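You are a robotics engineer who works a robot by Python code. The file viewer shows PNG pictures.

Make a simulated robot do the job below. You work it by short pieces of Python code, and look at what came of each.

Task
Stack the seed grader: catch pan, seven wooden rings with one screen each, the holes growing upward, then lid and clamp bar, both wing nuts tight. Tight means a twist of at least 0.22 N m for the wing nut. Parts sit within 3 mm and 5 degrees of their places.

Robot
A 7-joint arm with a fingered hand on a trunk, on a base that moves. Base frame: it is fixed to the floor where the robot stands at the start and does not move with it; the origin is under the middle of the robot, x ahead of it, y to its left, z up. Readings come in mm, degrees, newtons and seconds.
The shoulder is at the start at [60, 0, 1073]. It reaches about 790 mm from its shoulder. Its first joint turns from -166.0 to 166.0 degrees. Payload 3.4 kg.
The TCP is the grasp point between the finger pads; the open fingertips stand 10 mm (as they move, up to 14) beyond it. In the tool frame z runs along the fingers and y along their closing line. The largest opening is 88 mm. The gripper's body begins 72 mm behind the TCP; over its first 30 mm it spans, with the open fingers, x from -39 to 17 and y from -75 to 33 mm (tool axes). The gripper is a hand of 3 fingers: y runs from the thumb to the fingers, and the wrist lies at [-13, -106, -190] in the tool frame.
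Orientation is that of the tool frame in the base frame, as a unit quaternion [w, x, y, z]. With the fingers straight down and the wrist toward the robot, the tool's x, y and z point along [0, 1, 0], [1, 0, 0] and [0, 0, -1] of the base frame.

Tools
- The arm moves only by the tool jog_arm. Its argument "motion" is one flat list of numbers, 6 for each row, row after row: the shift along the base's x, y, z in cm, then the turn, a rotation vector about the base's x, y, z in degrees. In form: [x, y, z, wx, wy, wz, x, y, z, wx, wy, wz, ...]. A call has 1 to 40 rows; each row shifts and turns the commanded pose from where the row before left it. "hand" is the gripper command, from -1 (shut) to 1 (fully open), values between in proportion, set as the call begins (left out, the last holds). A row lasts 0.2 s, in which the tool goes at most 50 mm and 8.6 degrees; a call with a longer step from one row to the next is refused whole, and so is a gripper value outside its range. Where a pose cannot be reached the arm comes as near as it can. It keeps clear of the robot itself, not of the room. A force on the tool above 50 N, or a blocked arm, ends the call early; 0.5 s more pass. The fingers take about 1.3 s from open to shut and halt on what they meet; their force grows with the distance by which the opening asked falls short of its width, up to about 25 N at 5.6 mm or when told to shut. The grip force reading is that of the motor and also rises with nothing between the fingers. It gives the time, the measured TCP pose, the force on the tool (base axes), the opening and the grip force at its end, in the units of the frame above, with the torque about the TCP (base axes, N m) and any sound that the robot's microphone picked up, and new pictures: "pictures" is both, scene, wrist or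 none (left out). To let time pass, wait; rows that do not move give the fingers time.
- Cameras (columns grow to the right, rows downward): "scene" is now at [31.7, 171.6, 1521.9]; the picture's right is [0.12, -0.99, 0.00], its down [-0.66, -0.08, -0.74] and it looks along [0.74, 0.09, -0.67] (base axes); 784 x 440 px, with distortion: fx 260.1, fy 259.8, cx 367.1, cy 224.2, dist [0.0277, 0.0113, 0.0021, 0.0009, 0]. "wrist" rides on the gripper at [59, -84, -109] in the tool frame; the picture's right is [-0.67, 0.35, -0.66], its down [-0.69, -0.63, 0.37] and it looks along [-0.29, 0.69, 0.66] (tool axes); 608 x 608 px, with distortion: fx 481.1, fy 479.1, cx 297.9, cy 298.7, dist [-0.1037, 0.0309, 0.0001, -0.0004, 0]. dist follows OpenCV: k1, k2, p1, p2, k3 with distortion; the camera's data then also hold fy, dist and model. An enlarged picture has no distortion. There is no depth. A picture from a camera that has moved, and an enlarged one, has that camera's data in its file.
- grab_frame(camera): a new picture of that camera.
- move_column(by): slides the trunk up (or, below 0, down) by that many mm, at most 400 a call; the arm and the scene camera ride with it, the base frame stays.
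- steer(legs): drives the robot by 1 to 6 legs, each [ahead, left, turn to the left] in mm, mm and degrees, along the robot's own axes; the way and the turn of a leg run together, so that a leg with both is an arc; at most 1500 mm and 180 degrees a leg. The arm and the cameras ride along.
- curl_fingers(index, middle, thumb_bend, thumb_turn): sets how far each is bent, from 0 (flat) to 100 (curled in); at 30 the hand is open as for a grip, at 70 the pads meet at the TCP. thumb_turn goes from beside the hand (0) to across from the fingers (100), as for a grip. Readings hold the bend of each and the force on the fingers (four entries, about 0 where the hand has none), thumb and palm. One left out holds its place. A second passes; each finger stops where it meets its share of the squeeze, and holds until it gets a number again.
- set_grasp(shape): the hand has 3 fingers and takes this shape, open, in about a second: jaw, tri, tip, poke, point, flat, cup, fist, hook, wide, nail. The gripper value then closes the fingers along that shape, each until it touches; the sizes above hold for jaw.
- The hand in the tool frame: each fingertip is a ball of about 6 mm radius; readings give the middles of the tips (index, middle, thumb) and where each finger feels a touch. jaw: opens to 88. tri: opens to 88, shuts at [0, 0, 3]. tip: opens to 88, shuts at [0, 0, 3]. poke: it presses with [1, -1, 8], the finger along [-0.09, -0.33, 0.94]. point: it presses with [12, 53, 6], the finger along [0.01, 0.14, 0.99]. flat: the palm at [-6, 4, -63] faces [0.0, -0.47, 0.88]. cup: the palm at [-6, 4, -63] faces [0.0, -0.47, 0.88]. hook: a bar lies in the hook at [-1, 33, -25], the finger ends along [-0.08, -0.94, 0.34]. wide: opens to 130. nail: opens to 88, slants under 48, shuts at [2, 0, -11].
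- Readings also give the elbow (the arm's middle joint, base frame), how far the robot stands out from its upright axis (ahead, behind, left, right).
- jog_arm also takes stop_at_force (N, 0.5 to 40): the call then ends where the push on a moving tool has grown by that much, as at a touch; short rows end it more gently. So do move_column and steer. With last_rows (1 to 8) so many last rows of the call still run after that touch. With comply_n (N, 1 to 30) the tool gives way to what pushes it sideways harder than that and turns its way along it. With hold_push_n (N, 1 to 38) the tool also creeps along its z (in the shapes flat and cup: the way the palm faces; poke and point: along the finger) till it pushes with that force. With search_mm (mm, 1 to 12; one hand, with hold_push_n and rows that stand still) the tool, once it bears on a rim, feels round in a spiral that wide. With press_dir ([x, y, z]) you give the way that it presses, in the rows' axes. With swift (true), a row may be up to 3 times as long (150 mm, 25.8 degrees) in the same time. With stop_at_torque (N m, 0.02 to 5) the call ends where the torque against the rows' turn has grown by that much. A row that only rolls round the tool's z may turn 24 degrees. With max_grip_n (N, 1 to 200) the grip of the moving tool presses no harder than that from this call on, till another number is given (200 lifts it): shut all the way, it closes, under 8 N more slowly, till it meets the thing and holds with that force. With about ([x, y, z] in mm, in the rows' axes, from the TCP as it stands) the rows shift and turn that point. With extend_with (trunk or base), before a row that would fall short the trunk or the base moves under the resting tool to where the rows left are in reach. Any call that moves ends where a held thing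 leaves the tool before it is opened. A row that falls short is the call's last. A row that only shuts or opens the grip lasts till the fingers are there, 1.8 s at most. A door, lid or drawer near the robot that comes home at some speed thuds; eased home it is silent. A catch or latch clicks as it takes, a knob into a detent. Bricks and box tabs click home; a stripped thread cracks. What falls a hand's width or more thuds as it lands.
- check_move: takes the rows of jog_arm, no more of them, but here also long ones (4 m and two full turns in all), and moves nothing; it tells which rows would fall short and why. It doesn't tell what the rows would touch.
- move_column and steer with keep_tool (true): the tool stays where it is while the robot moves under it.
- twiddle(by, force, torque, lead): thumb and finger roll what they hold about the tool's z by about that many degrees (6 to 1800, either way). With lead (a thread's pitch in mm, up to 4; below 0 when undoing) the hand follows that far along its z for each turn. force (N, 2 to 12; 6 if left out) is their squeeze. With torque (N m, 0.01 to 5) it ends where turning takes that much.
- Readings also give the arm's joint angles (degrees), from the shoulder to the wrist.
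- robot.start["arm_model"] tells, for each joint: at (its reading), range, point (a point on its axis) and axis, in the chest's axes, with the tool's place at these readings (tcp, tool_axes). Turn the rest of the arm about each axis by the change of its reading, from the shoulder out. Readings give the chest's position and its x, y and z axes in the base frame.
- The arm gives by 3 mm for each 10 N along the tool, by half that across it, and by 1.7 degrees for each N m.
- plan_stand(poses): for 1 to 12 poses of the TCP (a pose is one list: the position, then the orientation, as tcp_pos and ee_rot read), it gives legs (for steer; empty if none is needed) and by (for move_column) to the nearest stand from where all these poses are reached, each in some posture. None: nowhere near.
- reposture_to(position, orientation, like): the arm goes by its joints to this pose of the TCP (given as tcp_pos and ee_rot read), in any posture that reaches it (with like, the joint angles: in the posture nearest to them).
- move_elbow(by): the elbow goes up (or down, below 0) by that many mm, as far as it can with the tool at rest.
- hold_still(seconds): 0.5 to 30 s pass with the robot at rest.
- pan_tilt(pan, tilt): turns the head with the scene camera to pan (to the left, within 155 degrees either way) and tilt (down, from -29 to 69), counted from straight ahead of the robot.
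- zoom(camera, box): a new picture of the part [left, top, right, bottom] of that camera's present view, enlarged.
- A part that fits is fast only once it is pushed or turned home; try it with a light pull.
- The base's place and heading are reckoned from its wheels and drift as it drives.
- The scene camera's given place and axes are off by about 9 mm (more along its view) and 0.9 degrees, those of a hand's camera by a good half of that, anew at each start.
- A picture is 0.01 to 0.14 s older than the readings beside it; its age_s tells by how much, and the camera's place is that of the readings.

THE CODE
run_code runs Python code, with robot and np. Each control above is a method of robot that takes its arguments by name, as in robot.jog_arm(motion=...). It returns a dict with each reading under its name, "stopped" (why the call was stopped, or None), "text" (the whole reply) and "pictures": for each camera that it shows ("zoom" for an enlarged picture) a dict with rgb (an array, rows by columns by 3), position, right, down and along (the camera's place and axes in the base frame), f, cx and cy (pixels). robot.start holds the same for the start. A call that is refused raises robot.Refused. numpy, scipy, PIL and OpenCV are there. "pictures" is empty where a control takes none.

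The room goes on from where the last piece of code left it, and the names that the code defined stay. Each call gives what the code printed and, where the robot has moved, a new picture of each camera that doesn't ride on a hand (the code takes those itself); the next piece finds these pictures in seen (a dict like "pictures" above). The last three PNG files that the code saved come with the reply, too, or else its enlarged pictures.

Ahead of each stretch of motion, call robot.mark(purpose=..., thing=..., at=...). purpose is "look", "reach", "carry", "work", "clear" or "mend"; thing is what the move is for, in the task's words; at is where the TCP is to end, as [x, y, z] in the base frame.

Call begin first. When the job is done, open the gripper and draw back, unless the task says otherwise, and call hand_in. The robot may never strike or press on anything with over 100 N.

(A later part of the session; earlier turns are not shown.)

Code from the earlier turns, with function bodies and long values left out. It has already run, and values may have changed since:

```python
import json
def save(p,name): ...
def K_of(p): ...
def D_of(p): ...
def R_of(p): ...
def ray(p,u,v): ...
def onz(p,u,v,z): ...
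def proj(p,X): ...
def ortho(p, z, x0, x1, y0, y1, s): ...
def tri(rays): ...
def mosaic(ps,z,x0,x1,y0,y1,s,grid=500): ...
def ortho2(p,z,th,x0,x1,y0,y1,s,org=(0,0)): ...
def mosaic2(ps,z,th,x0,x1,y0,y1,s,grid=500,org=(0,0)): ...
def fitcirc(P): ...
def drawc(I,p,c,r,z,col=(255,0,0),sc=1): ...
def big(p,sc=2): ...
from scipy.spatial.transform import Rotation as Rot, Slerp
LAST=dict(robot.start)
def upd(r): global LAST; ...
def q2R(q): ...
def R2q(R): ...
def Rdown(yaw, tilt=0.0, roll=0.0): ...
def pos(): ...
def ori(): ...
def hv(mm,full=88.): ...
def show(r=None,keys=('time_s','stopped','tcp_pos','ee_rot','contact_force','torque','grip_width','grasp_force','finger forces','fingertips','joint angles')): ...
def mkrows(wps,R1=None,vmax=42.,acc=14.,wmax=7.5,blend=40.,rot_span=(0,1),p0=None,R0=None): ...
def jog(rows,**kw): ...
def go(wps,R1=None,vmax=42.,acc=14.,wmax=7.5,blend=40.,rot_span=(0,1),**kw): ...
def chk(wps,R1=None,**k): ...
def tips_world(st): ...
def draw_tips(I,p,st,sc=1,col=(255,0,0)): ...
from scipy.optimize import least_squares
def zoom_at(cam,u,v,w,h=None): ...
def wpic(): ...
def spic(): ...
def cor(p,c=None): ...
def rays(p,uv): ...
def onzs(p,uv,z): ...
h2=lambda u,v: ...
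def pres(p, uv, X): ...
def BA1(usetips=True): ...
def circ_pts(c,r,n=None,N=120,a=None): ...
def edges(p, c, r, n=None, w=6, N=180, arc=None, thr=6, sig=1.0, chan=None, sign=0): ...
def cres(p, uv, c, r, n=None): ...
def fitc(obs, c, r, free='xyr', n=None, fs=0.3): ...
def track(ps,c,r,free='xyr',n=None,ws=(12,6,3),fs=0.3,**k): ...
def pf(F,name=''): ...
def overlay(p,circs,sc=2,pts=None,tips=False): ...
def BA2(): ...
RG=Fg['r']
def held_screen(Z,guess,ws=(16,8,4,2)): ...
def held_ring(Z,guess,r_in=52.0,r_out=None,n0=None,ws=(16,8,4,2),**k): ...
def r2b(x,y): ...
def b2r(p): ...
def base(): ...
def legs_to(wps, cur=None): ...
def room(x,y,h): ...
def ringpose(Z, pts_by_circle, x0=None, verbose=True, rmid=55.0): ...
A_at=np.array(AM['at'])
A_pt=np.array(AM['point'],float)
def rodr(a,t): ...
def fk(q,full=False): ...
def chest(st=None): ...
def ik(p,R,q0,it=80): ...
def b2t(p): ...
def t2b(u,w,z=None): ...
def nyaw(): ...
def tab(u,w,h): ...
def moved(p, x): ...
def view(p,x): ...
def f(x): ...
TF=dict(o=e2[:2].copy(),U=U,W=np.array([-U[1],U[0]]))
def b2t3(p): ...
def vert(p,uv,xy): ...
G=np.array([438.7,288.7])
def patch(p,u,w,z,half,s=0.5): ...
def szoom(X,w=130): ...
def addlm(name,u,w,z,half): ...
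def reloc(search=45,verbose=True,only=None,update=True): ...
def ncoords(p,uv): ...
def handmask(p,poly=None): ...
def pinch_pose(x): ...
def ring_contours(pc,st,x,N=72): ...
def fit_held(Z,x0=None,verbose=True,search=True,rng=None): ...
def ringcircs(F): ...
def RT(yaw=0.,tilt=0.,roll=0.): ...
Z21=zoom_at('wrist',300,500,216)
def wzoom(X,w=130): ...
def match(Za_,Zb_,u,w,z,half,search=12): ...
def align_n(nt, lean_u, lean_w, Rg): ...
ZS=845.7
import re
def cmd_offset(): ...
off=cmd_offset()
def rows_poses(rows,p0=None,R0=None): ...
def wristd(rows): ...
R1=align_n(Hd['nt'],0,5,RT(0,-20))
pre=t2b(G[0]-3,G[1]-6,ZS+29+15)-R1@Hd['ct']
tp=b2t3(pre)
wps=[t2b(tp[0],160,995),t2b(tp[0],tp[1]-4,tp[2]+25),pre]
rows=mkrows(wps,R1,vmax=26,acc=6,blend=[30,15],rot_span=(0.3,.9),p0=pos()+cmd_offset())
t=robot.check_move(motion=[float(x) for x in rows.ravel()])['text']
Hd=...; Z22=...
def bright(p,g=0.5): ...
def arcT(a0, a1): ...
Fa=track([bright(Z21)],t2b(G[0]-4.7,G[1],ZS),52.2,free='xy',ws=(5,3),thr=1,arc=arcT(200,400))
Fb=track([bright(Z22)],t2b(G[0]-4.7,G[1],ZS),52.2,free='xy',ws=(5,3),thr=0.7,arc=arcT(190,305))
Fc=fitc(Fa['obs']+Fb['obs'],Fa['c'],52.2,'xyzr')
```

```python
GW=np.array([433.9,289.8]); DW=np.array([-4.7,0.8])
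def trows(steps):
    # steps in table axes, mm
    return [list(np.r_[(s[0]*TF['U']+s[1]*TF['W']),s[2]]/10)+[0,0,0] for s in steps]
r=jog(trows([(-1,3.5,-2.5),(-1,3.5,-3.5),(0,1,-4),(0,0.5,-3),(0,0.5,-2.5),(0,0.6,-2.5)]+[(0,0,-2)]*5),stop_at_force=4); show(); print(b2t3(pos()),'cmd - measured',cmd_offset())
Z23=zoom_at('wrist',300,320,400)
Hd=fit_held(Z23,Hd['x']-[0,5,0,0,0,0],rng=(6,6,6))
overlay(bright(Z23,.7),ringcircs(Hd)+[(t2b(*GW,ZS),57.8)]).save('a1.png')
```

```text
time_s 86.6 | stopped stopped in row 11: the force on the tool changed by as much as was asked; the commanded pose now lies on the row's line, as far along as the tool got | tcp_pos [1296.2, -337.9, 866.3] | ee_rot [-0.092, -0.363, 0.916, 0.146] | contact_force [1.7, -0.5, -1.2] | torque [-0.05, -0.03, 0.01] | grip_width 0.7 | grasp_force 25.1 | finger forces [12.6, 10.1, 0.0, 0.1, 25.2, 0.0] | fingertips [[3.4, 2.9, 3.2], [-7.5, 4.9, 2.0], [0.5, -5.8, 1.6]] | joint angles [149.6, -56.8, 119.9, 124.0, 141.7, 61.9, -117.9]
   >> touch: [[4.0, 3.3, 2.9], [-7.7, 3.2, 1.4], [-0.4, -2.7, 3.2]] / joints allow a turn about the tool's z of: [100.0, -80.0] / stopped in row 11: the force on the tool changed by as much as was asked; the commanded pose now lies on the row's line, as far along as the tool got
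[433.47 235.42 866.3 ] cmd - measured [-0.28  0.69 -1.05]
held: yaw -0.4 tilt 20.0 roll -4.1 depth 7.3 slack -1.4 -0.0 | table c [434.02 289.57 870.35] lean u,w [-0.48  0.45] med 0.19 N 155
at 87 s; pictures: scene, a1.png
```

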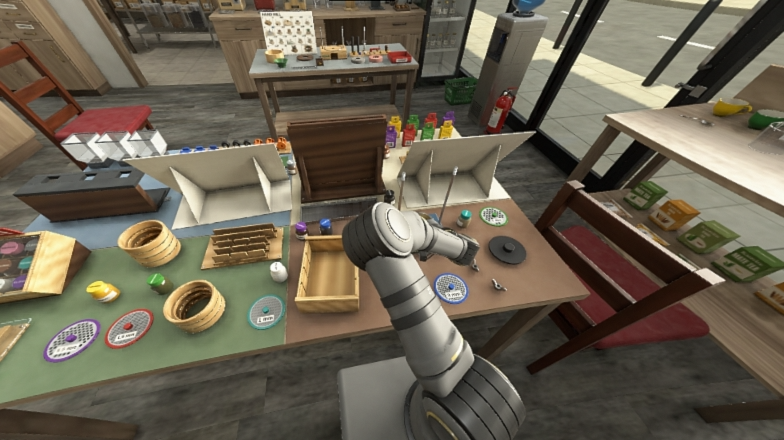

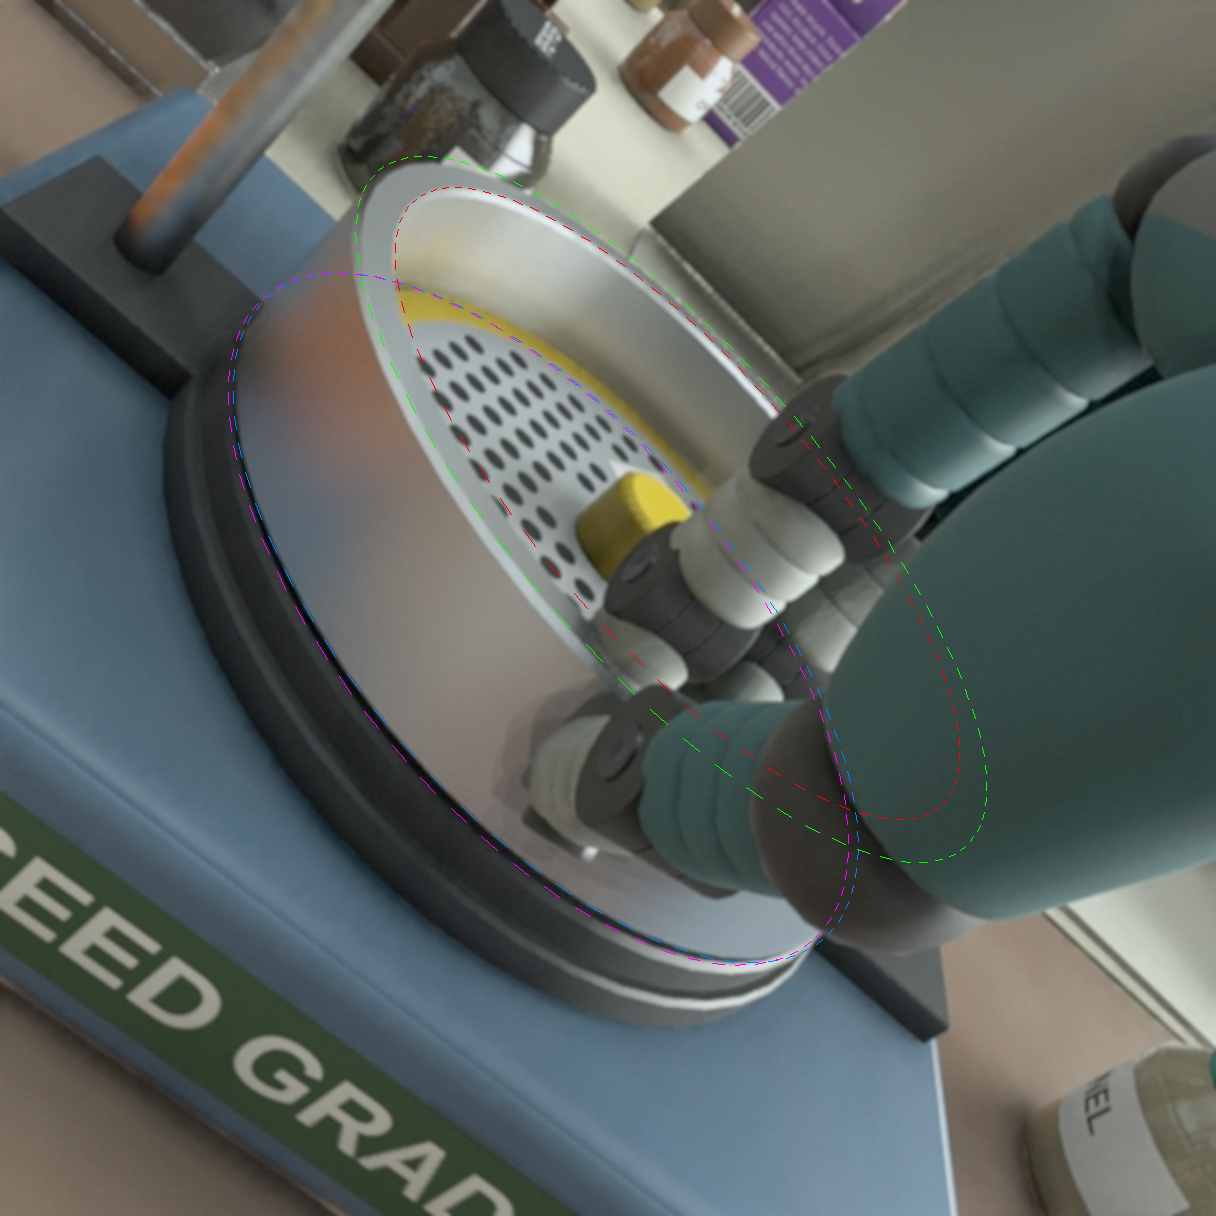

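```python
def goc(wps,R1=None,must=True,**kw):
    # like go, from the commanded pose, with a reach check
    if np.ndim(wps)==1: wps=[wps]
    mk={k:kw.pop(k) for k in ('vmax','acc','wmax','blend','rot_span') if k in kw}
    pre_=kw.pop('pre',0); post=kw.pop('post',0)
    rows=np.r_[np.zeros((pre_,6)),mkrows(wps,R1,p0=pos()+cmd_offset(),**mk),np.zeros((post,6))]
    rr=rows
    while len(rr)>40:
        if len(rr)%2: rr=np.r_[rr,np.zeros((1,6))]
        rr=rr[0::2]+rr[1::2]
    t=robot.check_move(motion=[float(x) for x in rr.ravel()])['text'].split('\n')[0]; wd=wristd(rows)
    if 'every row' not in t or wd[1:].min(initial=999)<238 or wd.max()>566:
        print('CHECK:',t,'wrist distance',wd.min(),wd.max())
        if must: raise RuntimeError('not moved')
    return jog(rows,**kw)
def brief(r=None):
    r=r or LAST
    print('t %.1f'%r['time_s'],'tcp',b2t3(np.array(r['tcp_pos'])).round(1),'F',np.r_[TF['U']@np.array(r['contact_force'][:2]),TF['W']@np.array(r['contact_force'][:2]),r['contact_force'][2]].round(1),'open',r['grip_width'],'grip',r['grasp_force'],r['finger forces'],'q',np.round(r['joint angles']).astype(int).tolist(),'| stopped' if r['stopped'] else '')
    extra=[l for l in r.get('text','').split('\n') if l.split(':')[0] not in ('time_s','tcp_pos','ee_rot','contact_force','torque','grip_width','grasp_force','shape','bend','finger forces','fingertips','joint angles','elbow','trunk travel left (down, up)','robot x, y, heading','stands out','chest position','chest axes','head pan, tilt',"joints allow a turn about the tool's z of")]
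    if extra: print('   >>',' / '.join(extra))
ZP=870.2
robot.mark(purpose='reach',thing='4 mm screen',at=[float(x) for x in t2b(*GW,863.3)])
p=b2t3(pos())
r=goc([t2b(p[0],p[1]-3,p[2]+36),t2b(GW[0]-1,GW[1],p[2]+36),t2b(GW[0]-1,GW[1],884)],RT(),vmax=22,acc=8,blend=[18,15],rot_span=(0.2,0.9),pre=3,hand=hv(30,130)); brief()
def fit_screen(Z,c0,free='xy',ws=(16,8,4,2),chan=None,sign=0,**k):
    return track([Z],c0,RG,free=free,ws=ws,chan=chan,sign=sign,**k)
Z24=zoom_at('wrist',250,390,400)
Fs=fit_screen(Z24,t2b(*GW,852.8),chan=[0.5,0.5,-1],sign=1,thr=3); pf(Fs); print(b2t3(Fs['c']))
Fp=track([Z24],t2b(*GW,ZP),52.2,free='xyz',ws=(6,3),thr=3); pf(Fp); print(b2t3(Fp['c']))
overlay(Z24,[Fs,Fp,(Fs['c']+[0,0,10.5],8)],tips=True).save('a1.png')
```

```text
t 90.8 tcp [433.4 291.3 885.1] F [ 0.6 -0.8  0.2] open 28.6 grip 0.1 [0.1, 0.1, 0.0, 0.0, 0.0, 0.0] q [151, -59, 115, 99, 102, 49, -79] 
 c [1257.48 -294.57  852.8 ] r 44.31 tilt [0. 0.] med 0.09 inl 1.00 N 73
[435.81 293.49 852.8 ]
 c [1257.96 -297.37  871.02] r 52.20 tilt [0. 0.] med 0.03 inl 1.00 N 101
[434.21 291.13 871.02]
at 91 s; pictures: scene, a1.png
```

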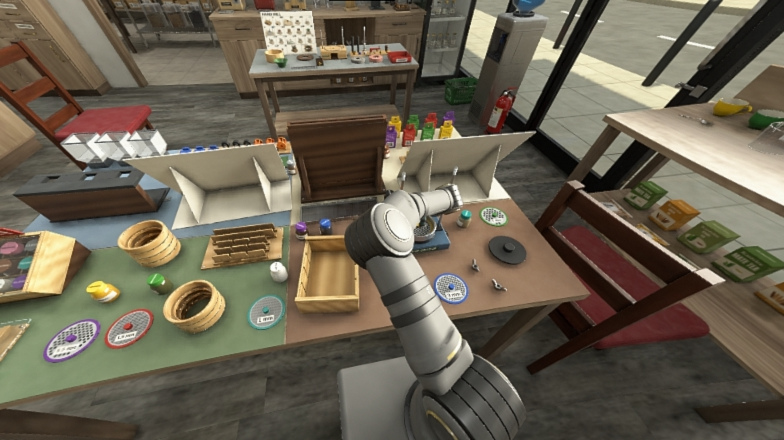

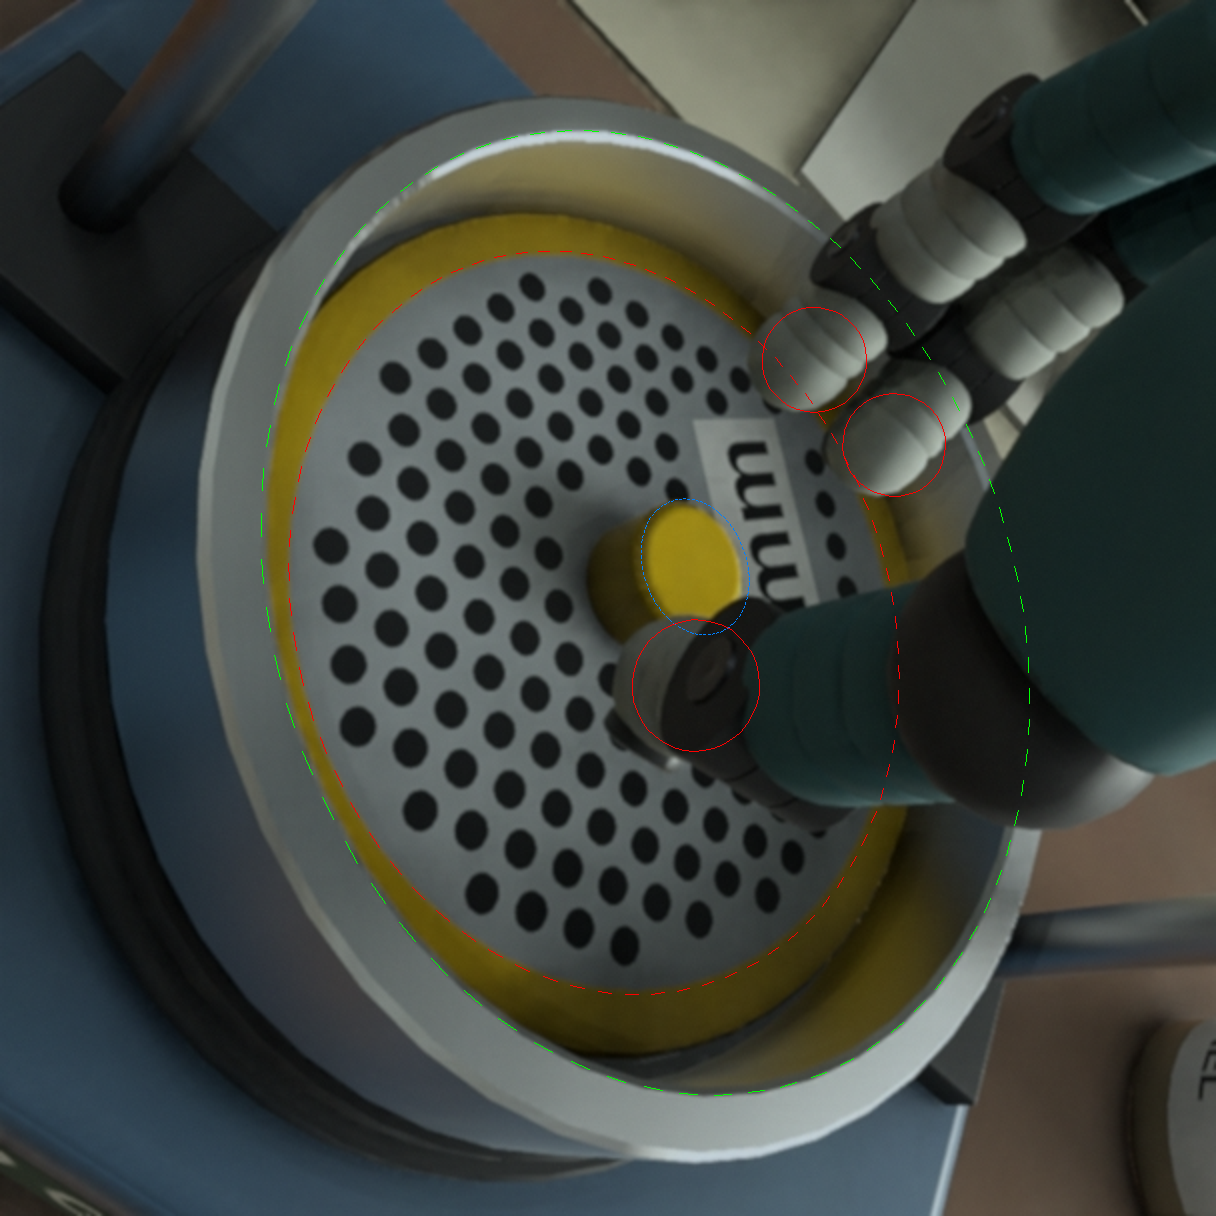

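```python
Fs=fit_screen(Z24,Fs['c'],free='xyz',ws=(3,2),chan=[0.5,0.5,-1],sign=1,thr=3); k=b2t3(Fs['c']); print(k)
def descend_to(u,w,ztouch,force=2.5,extra=3.,slow=5.):
    p=b2t3(pos()); off=cmd_offset(); du,dw=u-p[0],w-p[1]
    dz=ztouch+slow-(p[2]+off[2]); n=max(2,int(np.ceil(abs(dz)/5.)))
    st=[(du/2,dw/2,dz/n)]*2+[(0,0,dz/n)]*(n-2)+[(0,0,-1.6)]*int(np.ceil((slow+extra)/1.6))
    return jog(trows(st),stop_at_force=force)
r=descend_to(k[0]-1,k[1],k[2]+10.2); brief()
Z25=zoom_at('wrist',280,390,400); Fs=fit_screen(Z25,Fs['c'],free='xyz',ws=(6,3,2),chan=[0.5,0.5,-1],sign=1,thr=3); print('knob in tool',ori().T@(Fs['c']-pos()))
```

```text
[436.04 294.19 851.15]
t 93.2 tcp [436.3 292.7 861. ] F [-0.9  0.3  1.9] open 29.2 grip 0.1 [0.0, 0.1, 0.0, 0.0, 1.4, 0.0] q [153, -61, 118, 98, 104, 47, -81] | stopped
   >> touch: [-, -, [4.4, -25.0, 9.9]] / stopped in row 9: the force on the tool changed by as much as was asked; the commanded pose now lies on the row's line, as far along as the tool got
knob in tool [0.55 1.02 9.15]
at 93 s; pictures: scene, 242_zoom.png
```

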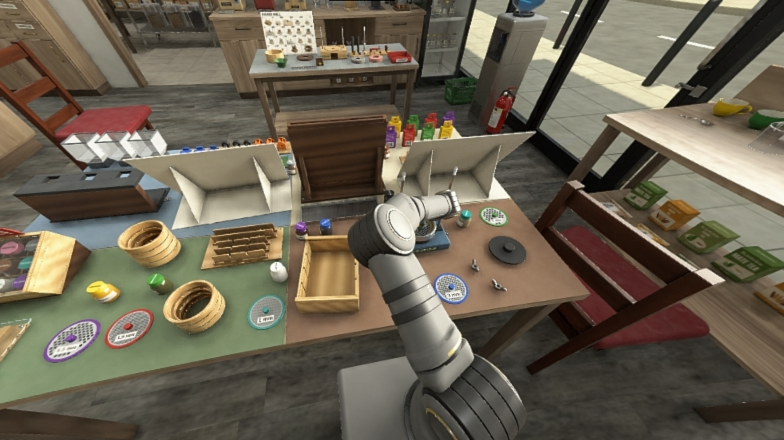

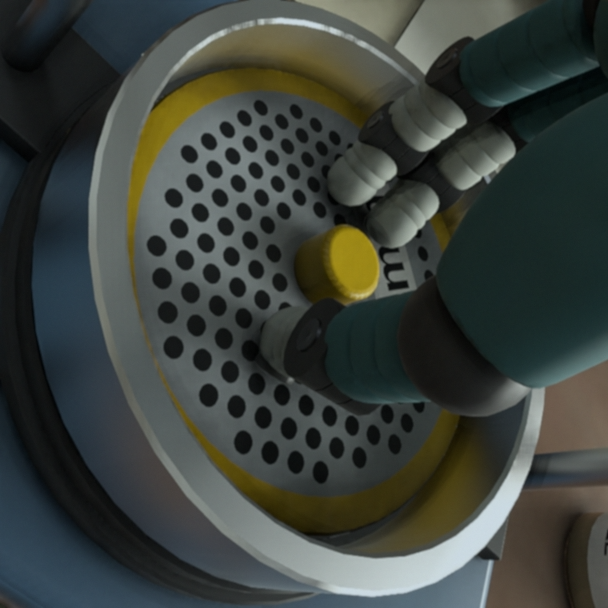

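```python
r=jog([[0]*6]*4,hand=-1,max_grip_n=16); brief(); print(LAST['fingertips'])
def held_screen(Z,guess=(-1,0,10.5),ws=(14,7,4,2),chan=None,sign=0,n=None,thr=3):
    st=Z['st']; R=q2R(st['ee_rot']); P=np.array(st['tcp_pos'])
    F=track([Z],P+R@np.array(guess,float),RG,free='xyzab',ws=ws,chan=chan,sign=sign,n=n,thr=thr)
    F['tool']=R.T@(F['c']-P); n=F['n']/np.linalg.norm(F['n']); F['nt']=R.T@n
    print('screen: tool',F['tool'],'table',b2t3(F['c']),'lean u,w',np.degrees([n[:2]@TF['U'],n[:2]@TF['W']]),'med %.2f inl %.2f N %d'%(F['med'],F['inl'],F['N']))
    return F
YEL=dict(chan=[0.5,0.5,-1],sign=1)
Z26=zoom_at('wrist',280,390,400); Fs=held_screen(Z26,(0,0,9.5),**YEL)
overlay(Z26,[Fs],tips=True).save('a1.png')
```

```text
t 94.9 tcp [436.1 292.6 860.9] F [-0.6  0.4  2. ] open 7.9 grip 11.9 [6.8, 5.4, 0.0, 0.1, 14.6, 0.0] q [153, -61, 119, 98, 104, 47, -82] 
   >> mean force: [0.27, -0.39, 1.8] / touch: [[3.0, 5.5, 3.1], [-8.0, 5.5, 5.0], [-0.3, -7.7, 3.1]]
[[4.6, 8.7, 2.4], [-9.7, 9.3, 3.4], [0.1, -11.3, 2.1]]
screen: tool [0.22 1.14 8.99] table [435.87 293.77 851.92] lean u,w [-0.    0.11] med 0.05 inl 1.00 N 135
at 95 s; pictures: scene, a1.png
```

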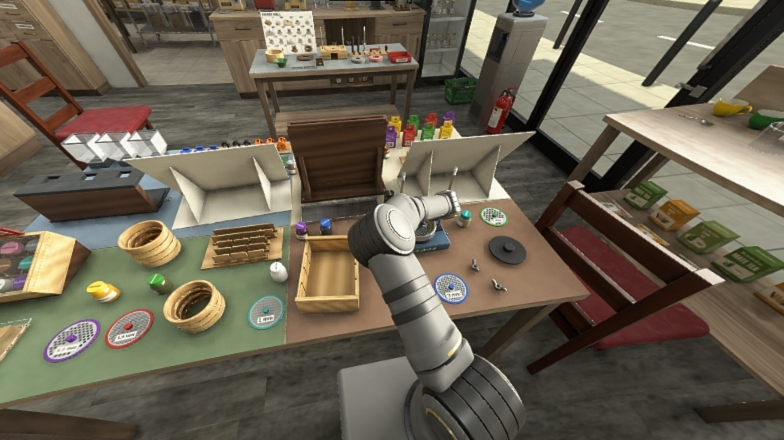

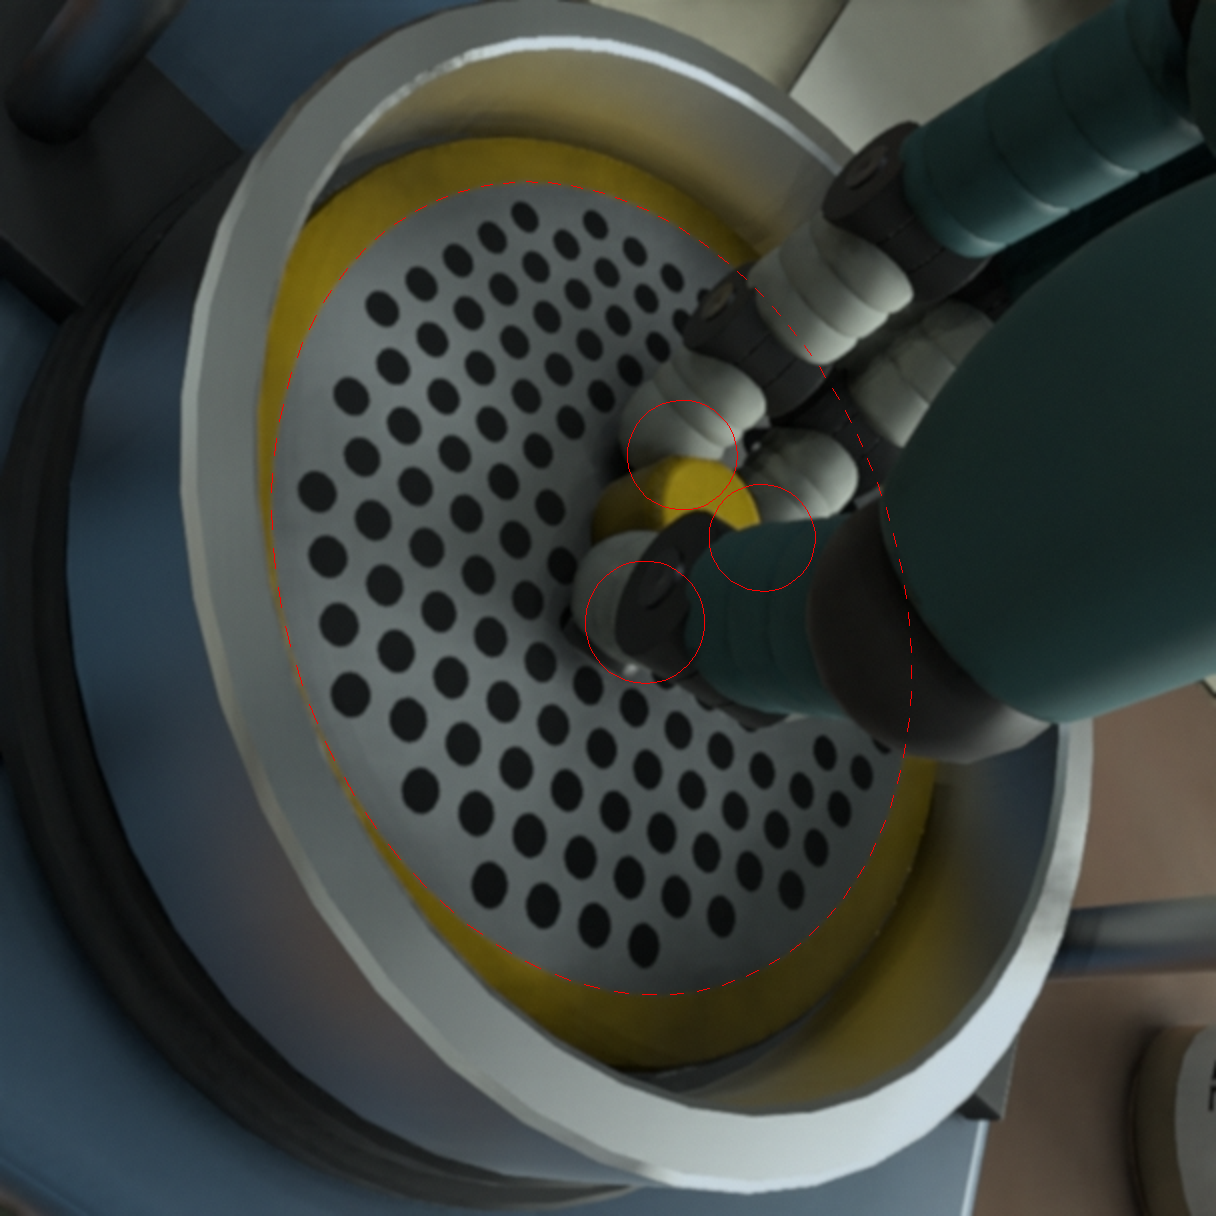

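```python
PARK=np.array([602.,222.])
robot.mark(purpose='carry',thing='4 mm screen (set aside until its turn)',at=[float(x) for x in t2b(*PARK,812)])
p=b2t3(pos())
wps=[t2b(p[0]-1.3,p[1]-1.8,p[2]+3),t2b(p[0]-1.3,p[1]-1.8,900),t2b(p[0]+5,203,900),t2b(PARK[0],208,880),t2b(*PARK,826)]
print(chk(wps,RT(-10),blend=[1,12,40,30]))
r=goc(wps,RT(-10),vmax=26,acc=5,blend=[1,12,40,30],rot_span=(0.4,0.9)); brief()
Z27=zoom_at('wrist',280,390,500); Fs=held_screen(Z27,Fs['tool'],**YEL)
overlay(Z27,[Fs,(t2b(*PARK,801),50.3)],tips=True).save('a1.png')
```

```text
would fall short: row 9, 11 (row 9: joint 1, 2 at its end (1 is at the shoulder); short by 29.0 mm and 1.0 degrees; another posture of the arm reaches the last pose; with extend_with the robot looks for a place from which the rows are in reach)
fingertips at the last pose, as now bent (base frame): [[1416.0, -227.0, 824.0], [1428.0, -218.0, 824.0], [1431.0, -241.0, 825.0]]
CHECK: would fall short: row 13, 14 (row 13: joint 1, 2 at its end (1 is at the shoulder); short by 23.0 mm and 1.0 degrees; another posture of the arm reaches the last pose; with extend_with the robot looks for a place from which the rows are in reach) wrist distance 359.0 442.0
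Traceback (most recent call last):
  File "code56", line 7, in <module>
    r=goc(wps,RT(-10),vmax=26,acc=5,blend=[1,12,40,30],rot_span=(0.4,0.9)); brief()
  File "code53", line 15, in goc
    if must: raise RuntimeError('not moved')
             ^^^^^^^^^^^^^^^^^^^^^^^^^^^^^^^
RuntimeError: not moved
at 95 s; pictures: scene
```

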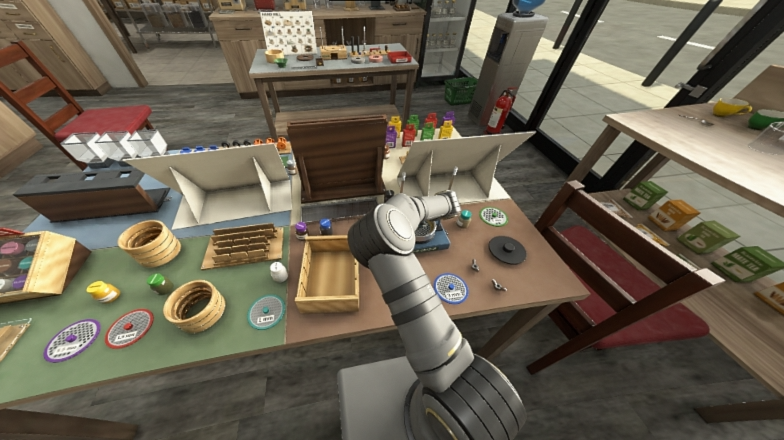

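```python
for yaw in (-30,-45,-60,-75):
    print(yaw,chk(wps,RT(yaw),blend=[1,12,40,30],rot_span=(0.35,0.85)).split('\n')[0])
```

```text
-30 every row is in reach
-45 every row is in reach
-60 every row is in reach
-75 every row is in reach
at 95 s; pictures: scene
```

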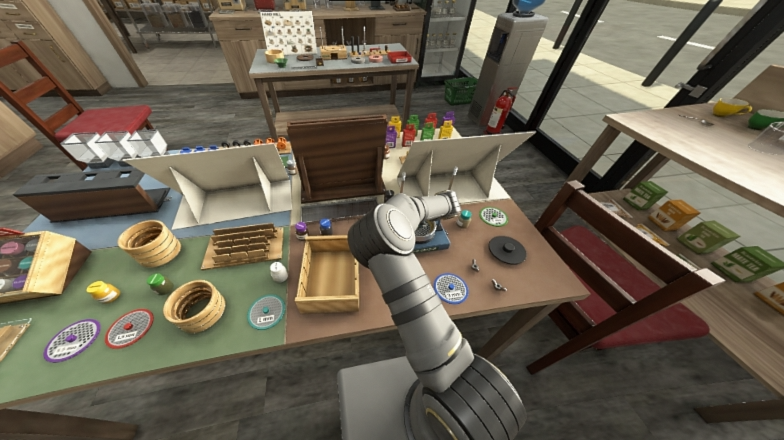

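```python
r=goc(wps,RT(-42),vmax=26,acc=5,blend=[1,12,40,30],rot_span=(0.35,0.85)); brief()
Z27=zoom_at('wrist',280,390,500); Fs=held_screen(Z27,Fs['tool'],**YEL)
overlay(Z27,[Fs,(t2b(*PARK,801),50.3)],tips=True).save('a1.png')
```

```text
t 98.9 tcp [601.4 223.1 824.2] F [ 0.4  0.2 -0.6] open 5.5 grip 11.1 [6.7, 8.6, 0.0, 0.1, 11.3, 0.2] q [164, -72, 114, 99, 108, 37, -55] 
   >> touch: [[3.0, 5.5, 2.8], [-8.5, 6.9, 4.5], [-1.0, -7.0, 2.6]]
screen: tool [-1.59  1.05  9.01] table [603.25 222.8  815.18] lean u,w [ 1.35 -0.65] med 0.01 inl 1.00 N 136
at 99 s; pictures: scene, a1.png
```

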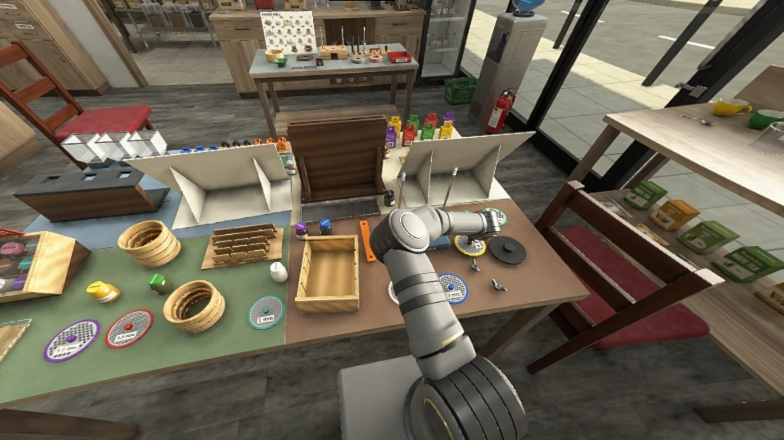

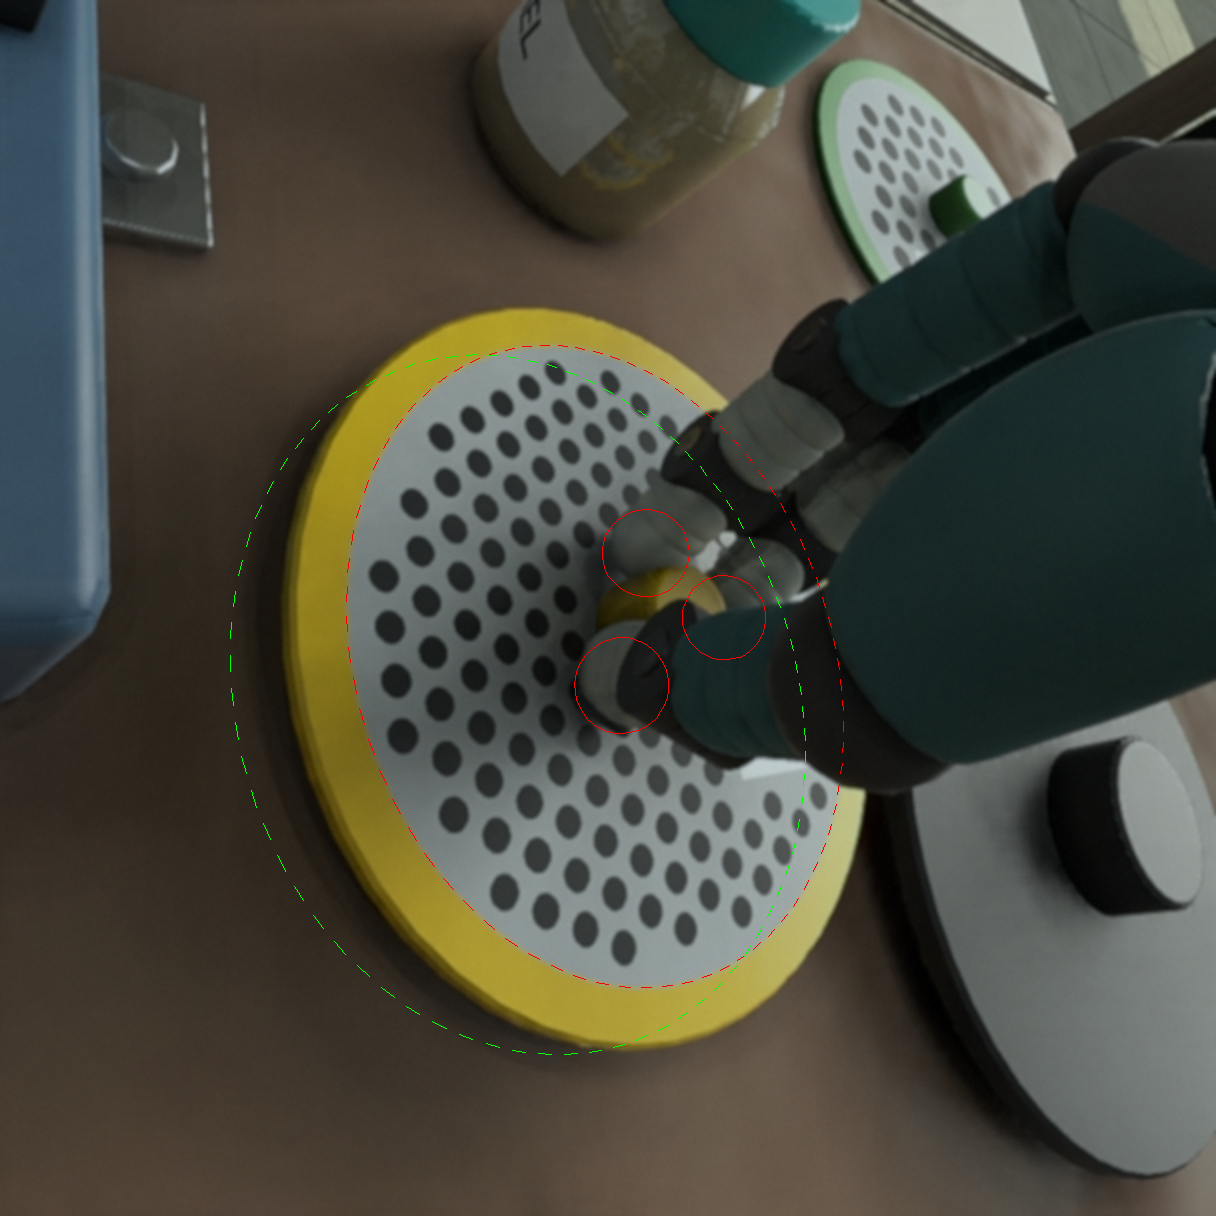

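```python
r=jog(trows([(0,0,-3.5)]*2+[(0,0,-1.8)]*5),stop_at_force=2.5); brief()
Z28=zoom_at('wrist',280,390,400); Fs=held_screen(Z28,Fs['tool'],**YEL); S4POS=b2t3(Fs['c'])
ZAa=szoom(t2b(-226,123,860),130)
FA=track([ZAa],t2b(-225,122,877.6),57.8,free='xy',ws=(10,5,2),arc=arcT(60,200),chan=[1,0,-1],sign=-1); pf(FA); print(b2t3(FA['c']))
FAi=track([ZAa],FA['c'],52.2,free='r',ws=(3,2),arc=arcT(220,380)); pf(FAi)
overlay(ZAa,[FA,FAi,(FA['c']-[0,0,19],52),(FA['c']-[0,0,19],45)]).save('a1.png'); big(ZAa).save('a2.png')
```

```text
t 100.9 tcp [601.8 220.3 812.7] F [0.9 0.2 2. ] open 5.7 grip 13.4 [8.1, 11.3, 0.0, 0.0, 13.7, 0.1] q [164, -75, 114, 98, 110, 38, -56] | stopped
   >> touch: [[2.6, 6.1, 2.5], [-7.4, 6.9, 4.8], [-1.2, -6.5, 3.0]] / stopped in row 7: the force on the tool changed by as much as was asked; the commanded pose now lies on the row's line, as far along as the tool got
screen: tool [-1.    1.9  11.11] table [603.77 221.08 801.58] lean u,w [0.12 0.14] med 0.01 inl 1.00 N 137
 c [ 898.68 -875.72  877.6 ] r 57.80 tilt [0. 0.] med 0.00 inl 1.00 N 70
[-226.26  125.72  877.6 ]
 c [ 898.68 -875.72  877.6 ] r 51.87 tilt [0. 0.] med 0.10 inl 1.00 N 79
at 101 s; pictures: scene, a1.png, a2.png
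```

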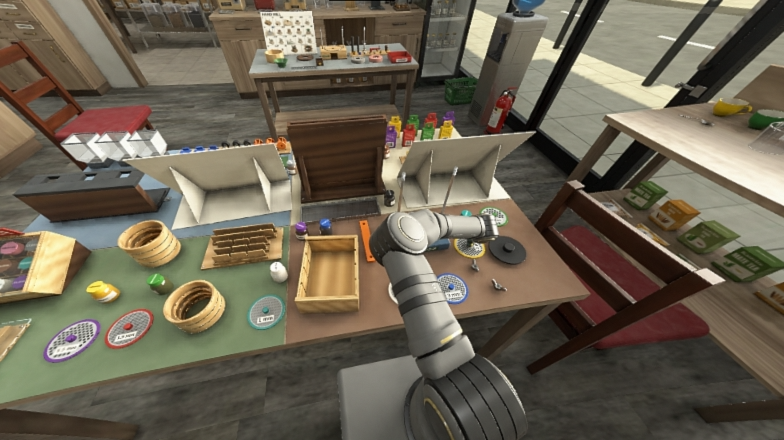

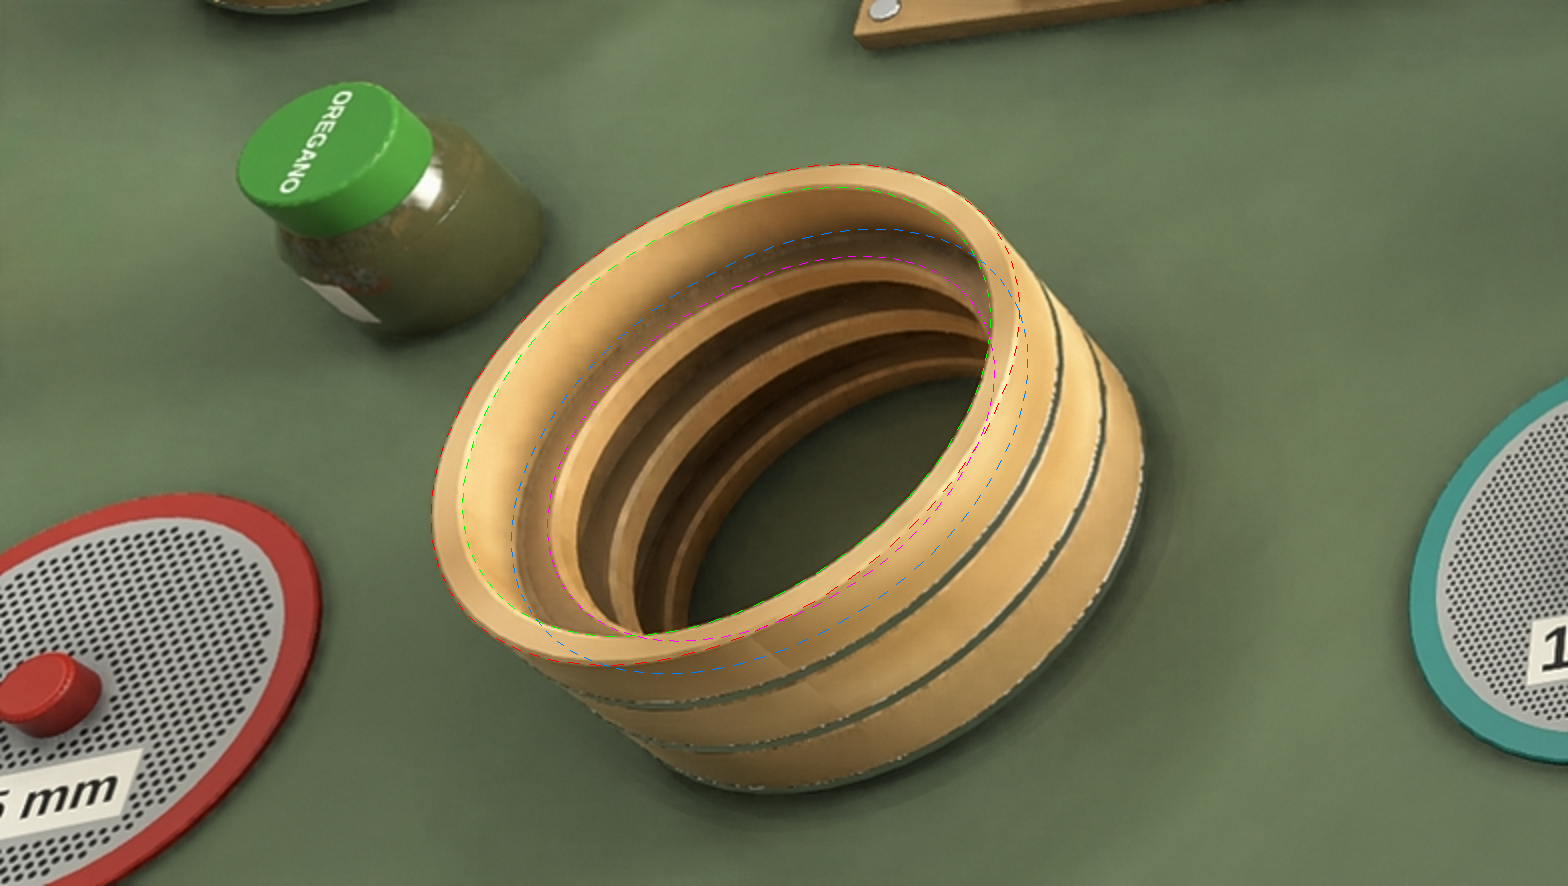

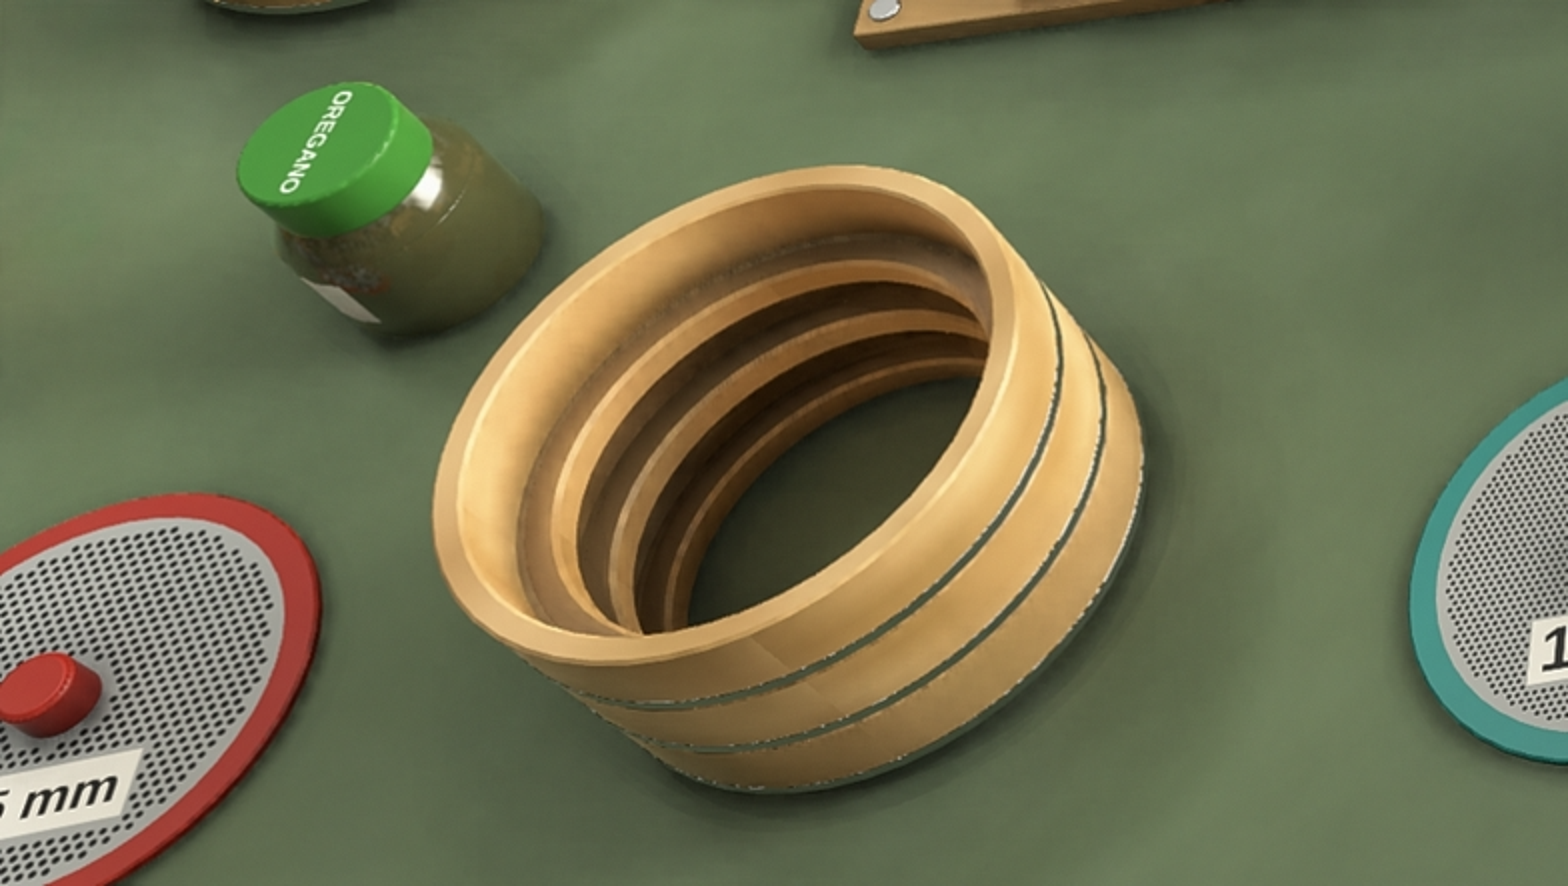

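```python
def ydir(yaw): return np.array([-np.sin(np.radians(yaw)),np.cos(np.radians(yaw))])   # tool y in table axes
def xdir(yaw): return np.array([-np.cos(np.radians(yaw)),-np.sin(np.radians(yaw))])  # tool x in table axes
def pinch_uw(c,yaw): return np.asarray(c)[:2]-54.6*ydir(yaw)+1.2*xdir(yaw)
A=b2t3(FA['c']); A[:2]+=DW; YA=52
pu=pinch_uw(A,YA)
robot.mark(purpose='reach',thing='wooden ring 1',at=[float(x) for x in t2b(*pu,A[2]-6.7)])
p=b2t3(pos())
wps=[t2b(p[0],p[1],880),t2b(470,175,935),t2b(250,170,945),t2b(*pu,940),t2b(*pu,A[2]+17)]
r=goc(wps,RT(YA,-4),vmax=46,acc=12,blend=[35,60,100,30],rot_span=(0.06,0.9),pre=2,hand=hv(26,130)); brief()
def fit_rim(Z,c,free='xy',ws=(12,6,3),hm=None):
    # top rim of a ring: outer silhouette on the far side, inner edge on the near side
    pc=cor(Z); d=np.asarray(c)[:2]-pc['position'][:2]; a=np.degrees(np.arctan2(d[1],d[0])); c=np.array(c,float)
    for w in ws:
        o1=edges(Z,c,57.8,w=w,arc=(a-100,a+100),thr=3); o2=edges(Z,c,52.0,w=w,arc=(a+110,a+250),thr=3)
        if hm is not None: o1=o1[~hm[o1[:,1].astype(int),o1[:,0].astype(int)]]; o2=o2[~hm[o2[:,1].astype(int),o2[:,0].astype(int)]]
        idx=['xyz'.index(k) for k in free]
        def f(x):
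            v=c.copy(); v[idx]=x; return np.r_[cres(pc,o1,v-[0,0,.3],57.8) if len(o1) else [],cres(pc,o2,v,52.0) if len(o2) else []]
        s=least_squares(f,c[idx],loss='cauchy',f_scale=0.3); c[idx]=s.x
    F=dict(c=c,r=52.0,n=np.array([0,0,1.]),med=np.median(np.abs(s.fun)),inl=np.mean(np.abs(s.fun)<0.5),N=len(s.fun),pts=np.r_[o1,o2])
    print('rim',b2t3(c),'med %.2f inl %.2f N %d'%(F['med'],F['inl'],F['N'])); return F
Z29=zoom_at('wrist',300,320,400)
Fr=fit_rim(Z29,t2b(*A),hm=handmask(Z29)); Fr2=fit_rim(Z29,Fr['c'],'xyz',ws=(4,2),hm=handmask(Z29))
overlay(Z29,[Fr,(Fr['c'],57.8)],pts=Fr['pts'],tips=True).save('a1.png')
```

```text
t 108.0 tcp [-188.5   92.4  892.7] F [ 0.  -0.1  0.5] open 26.5 grip 0.0 [0.0, 0.0, 0.0, 0.0, 0.1, 0.0] q [81, -69, 112, 83, 95, 38, -46] 
rim [-231.66  128.66  877.6 ] med 0.16 inl 0.96 N 83
rim [-230.08  127.49  879.05] med 0.07 inl 1.00 N 82
at 108 s; pictures: scene, a1.png
```

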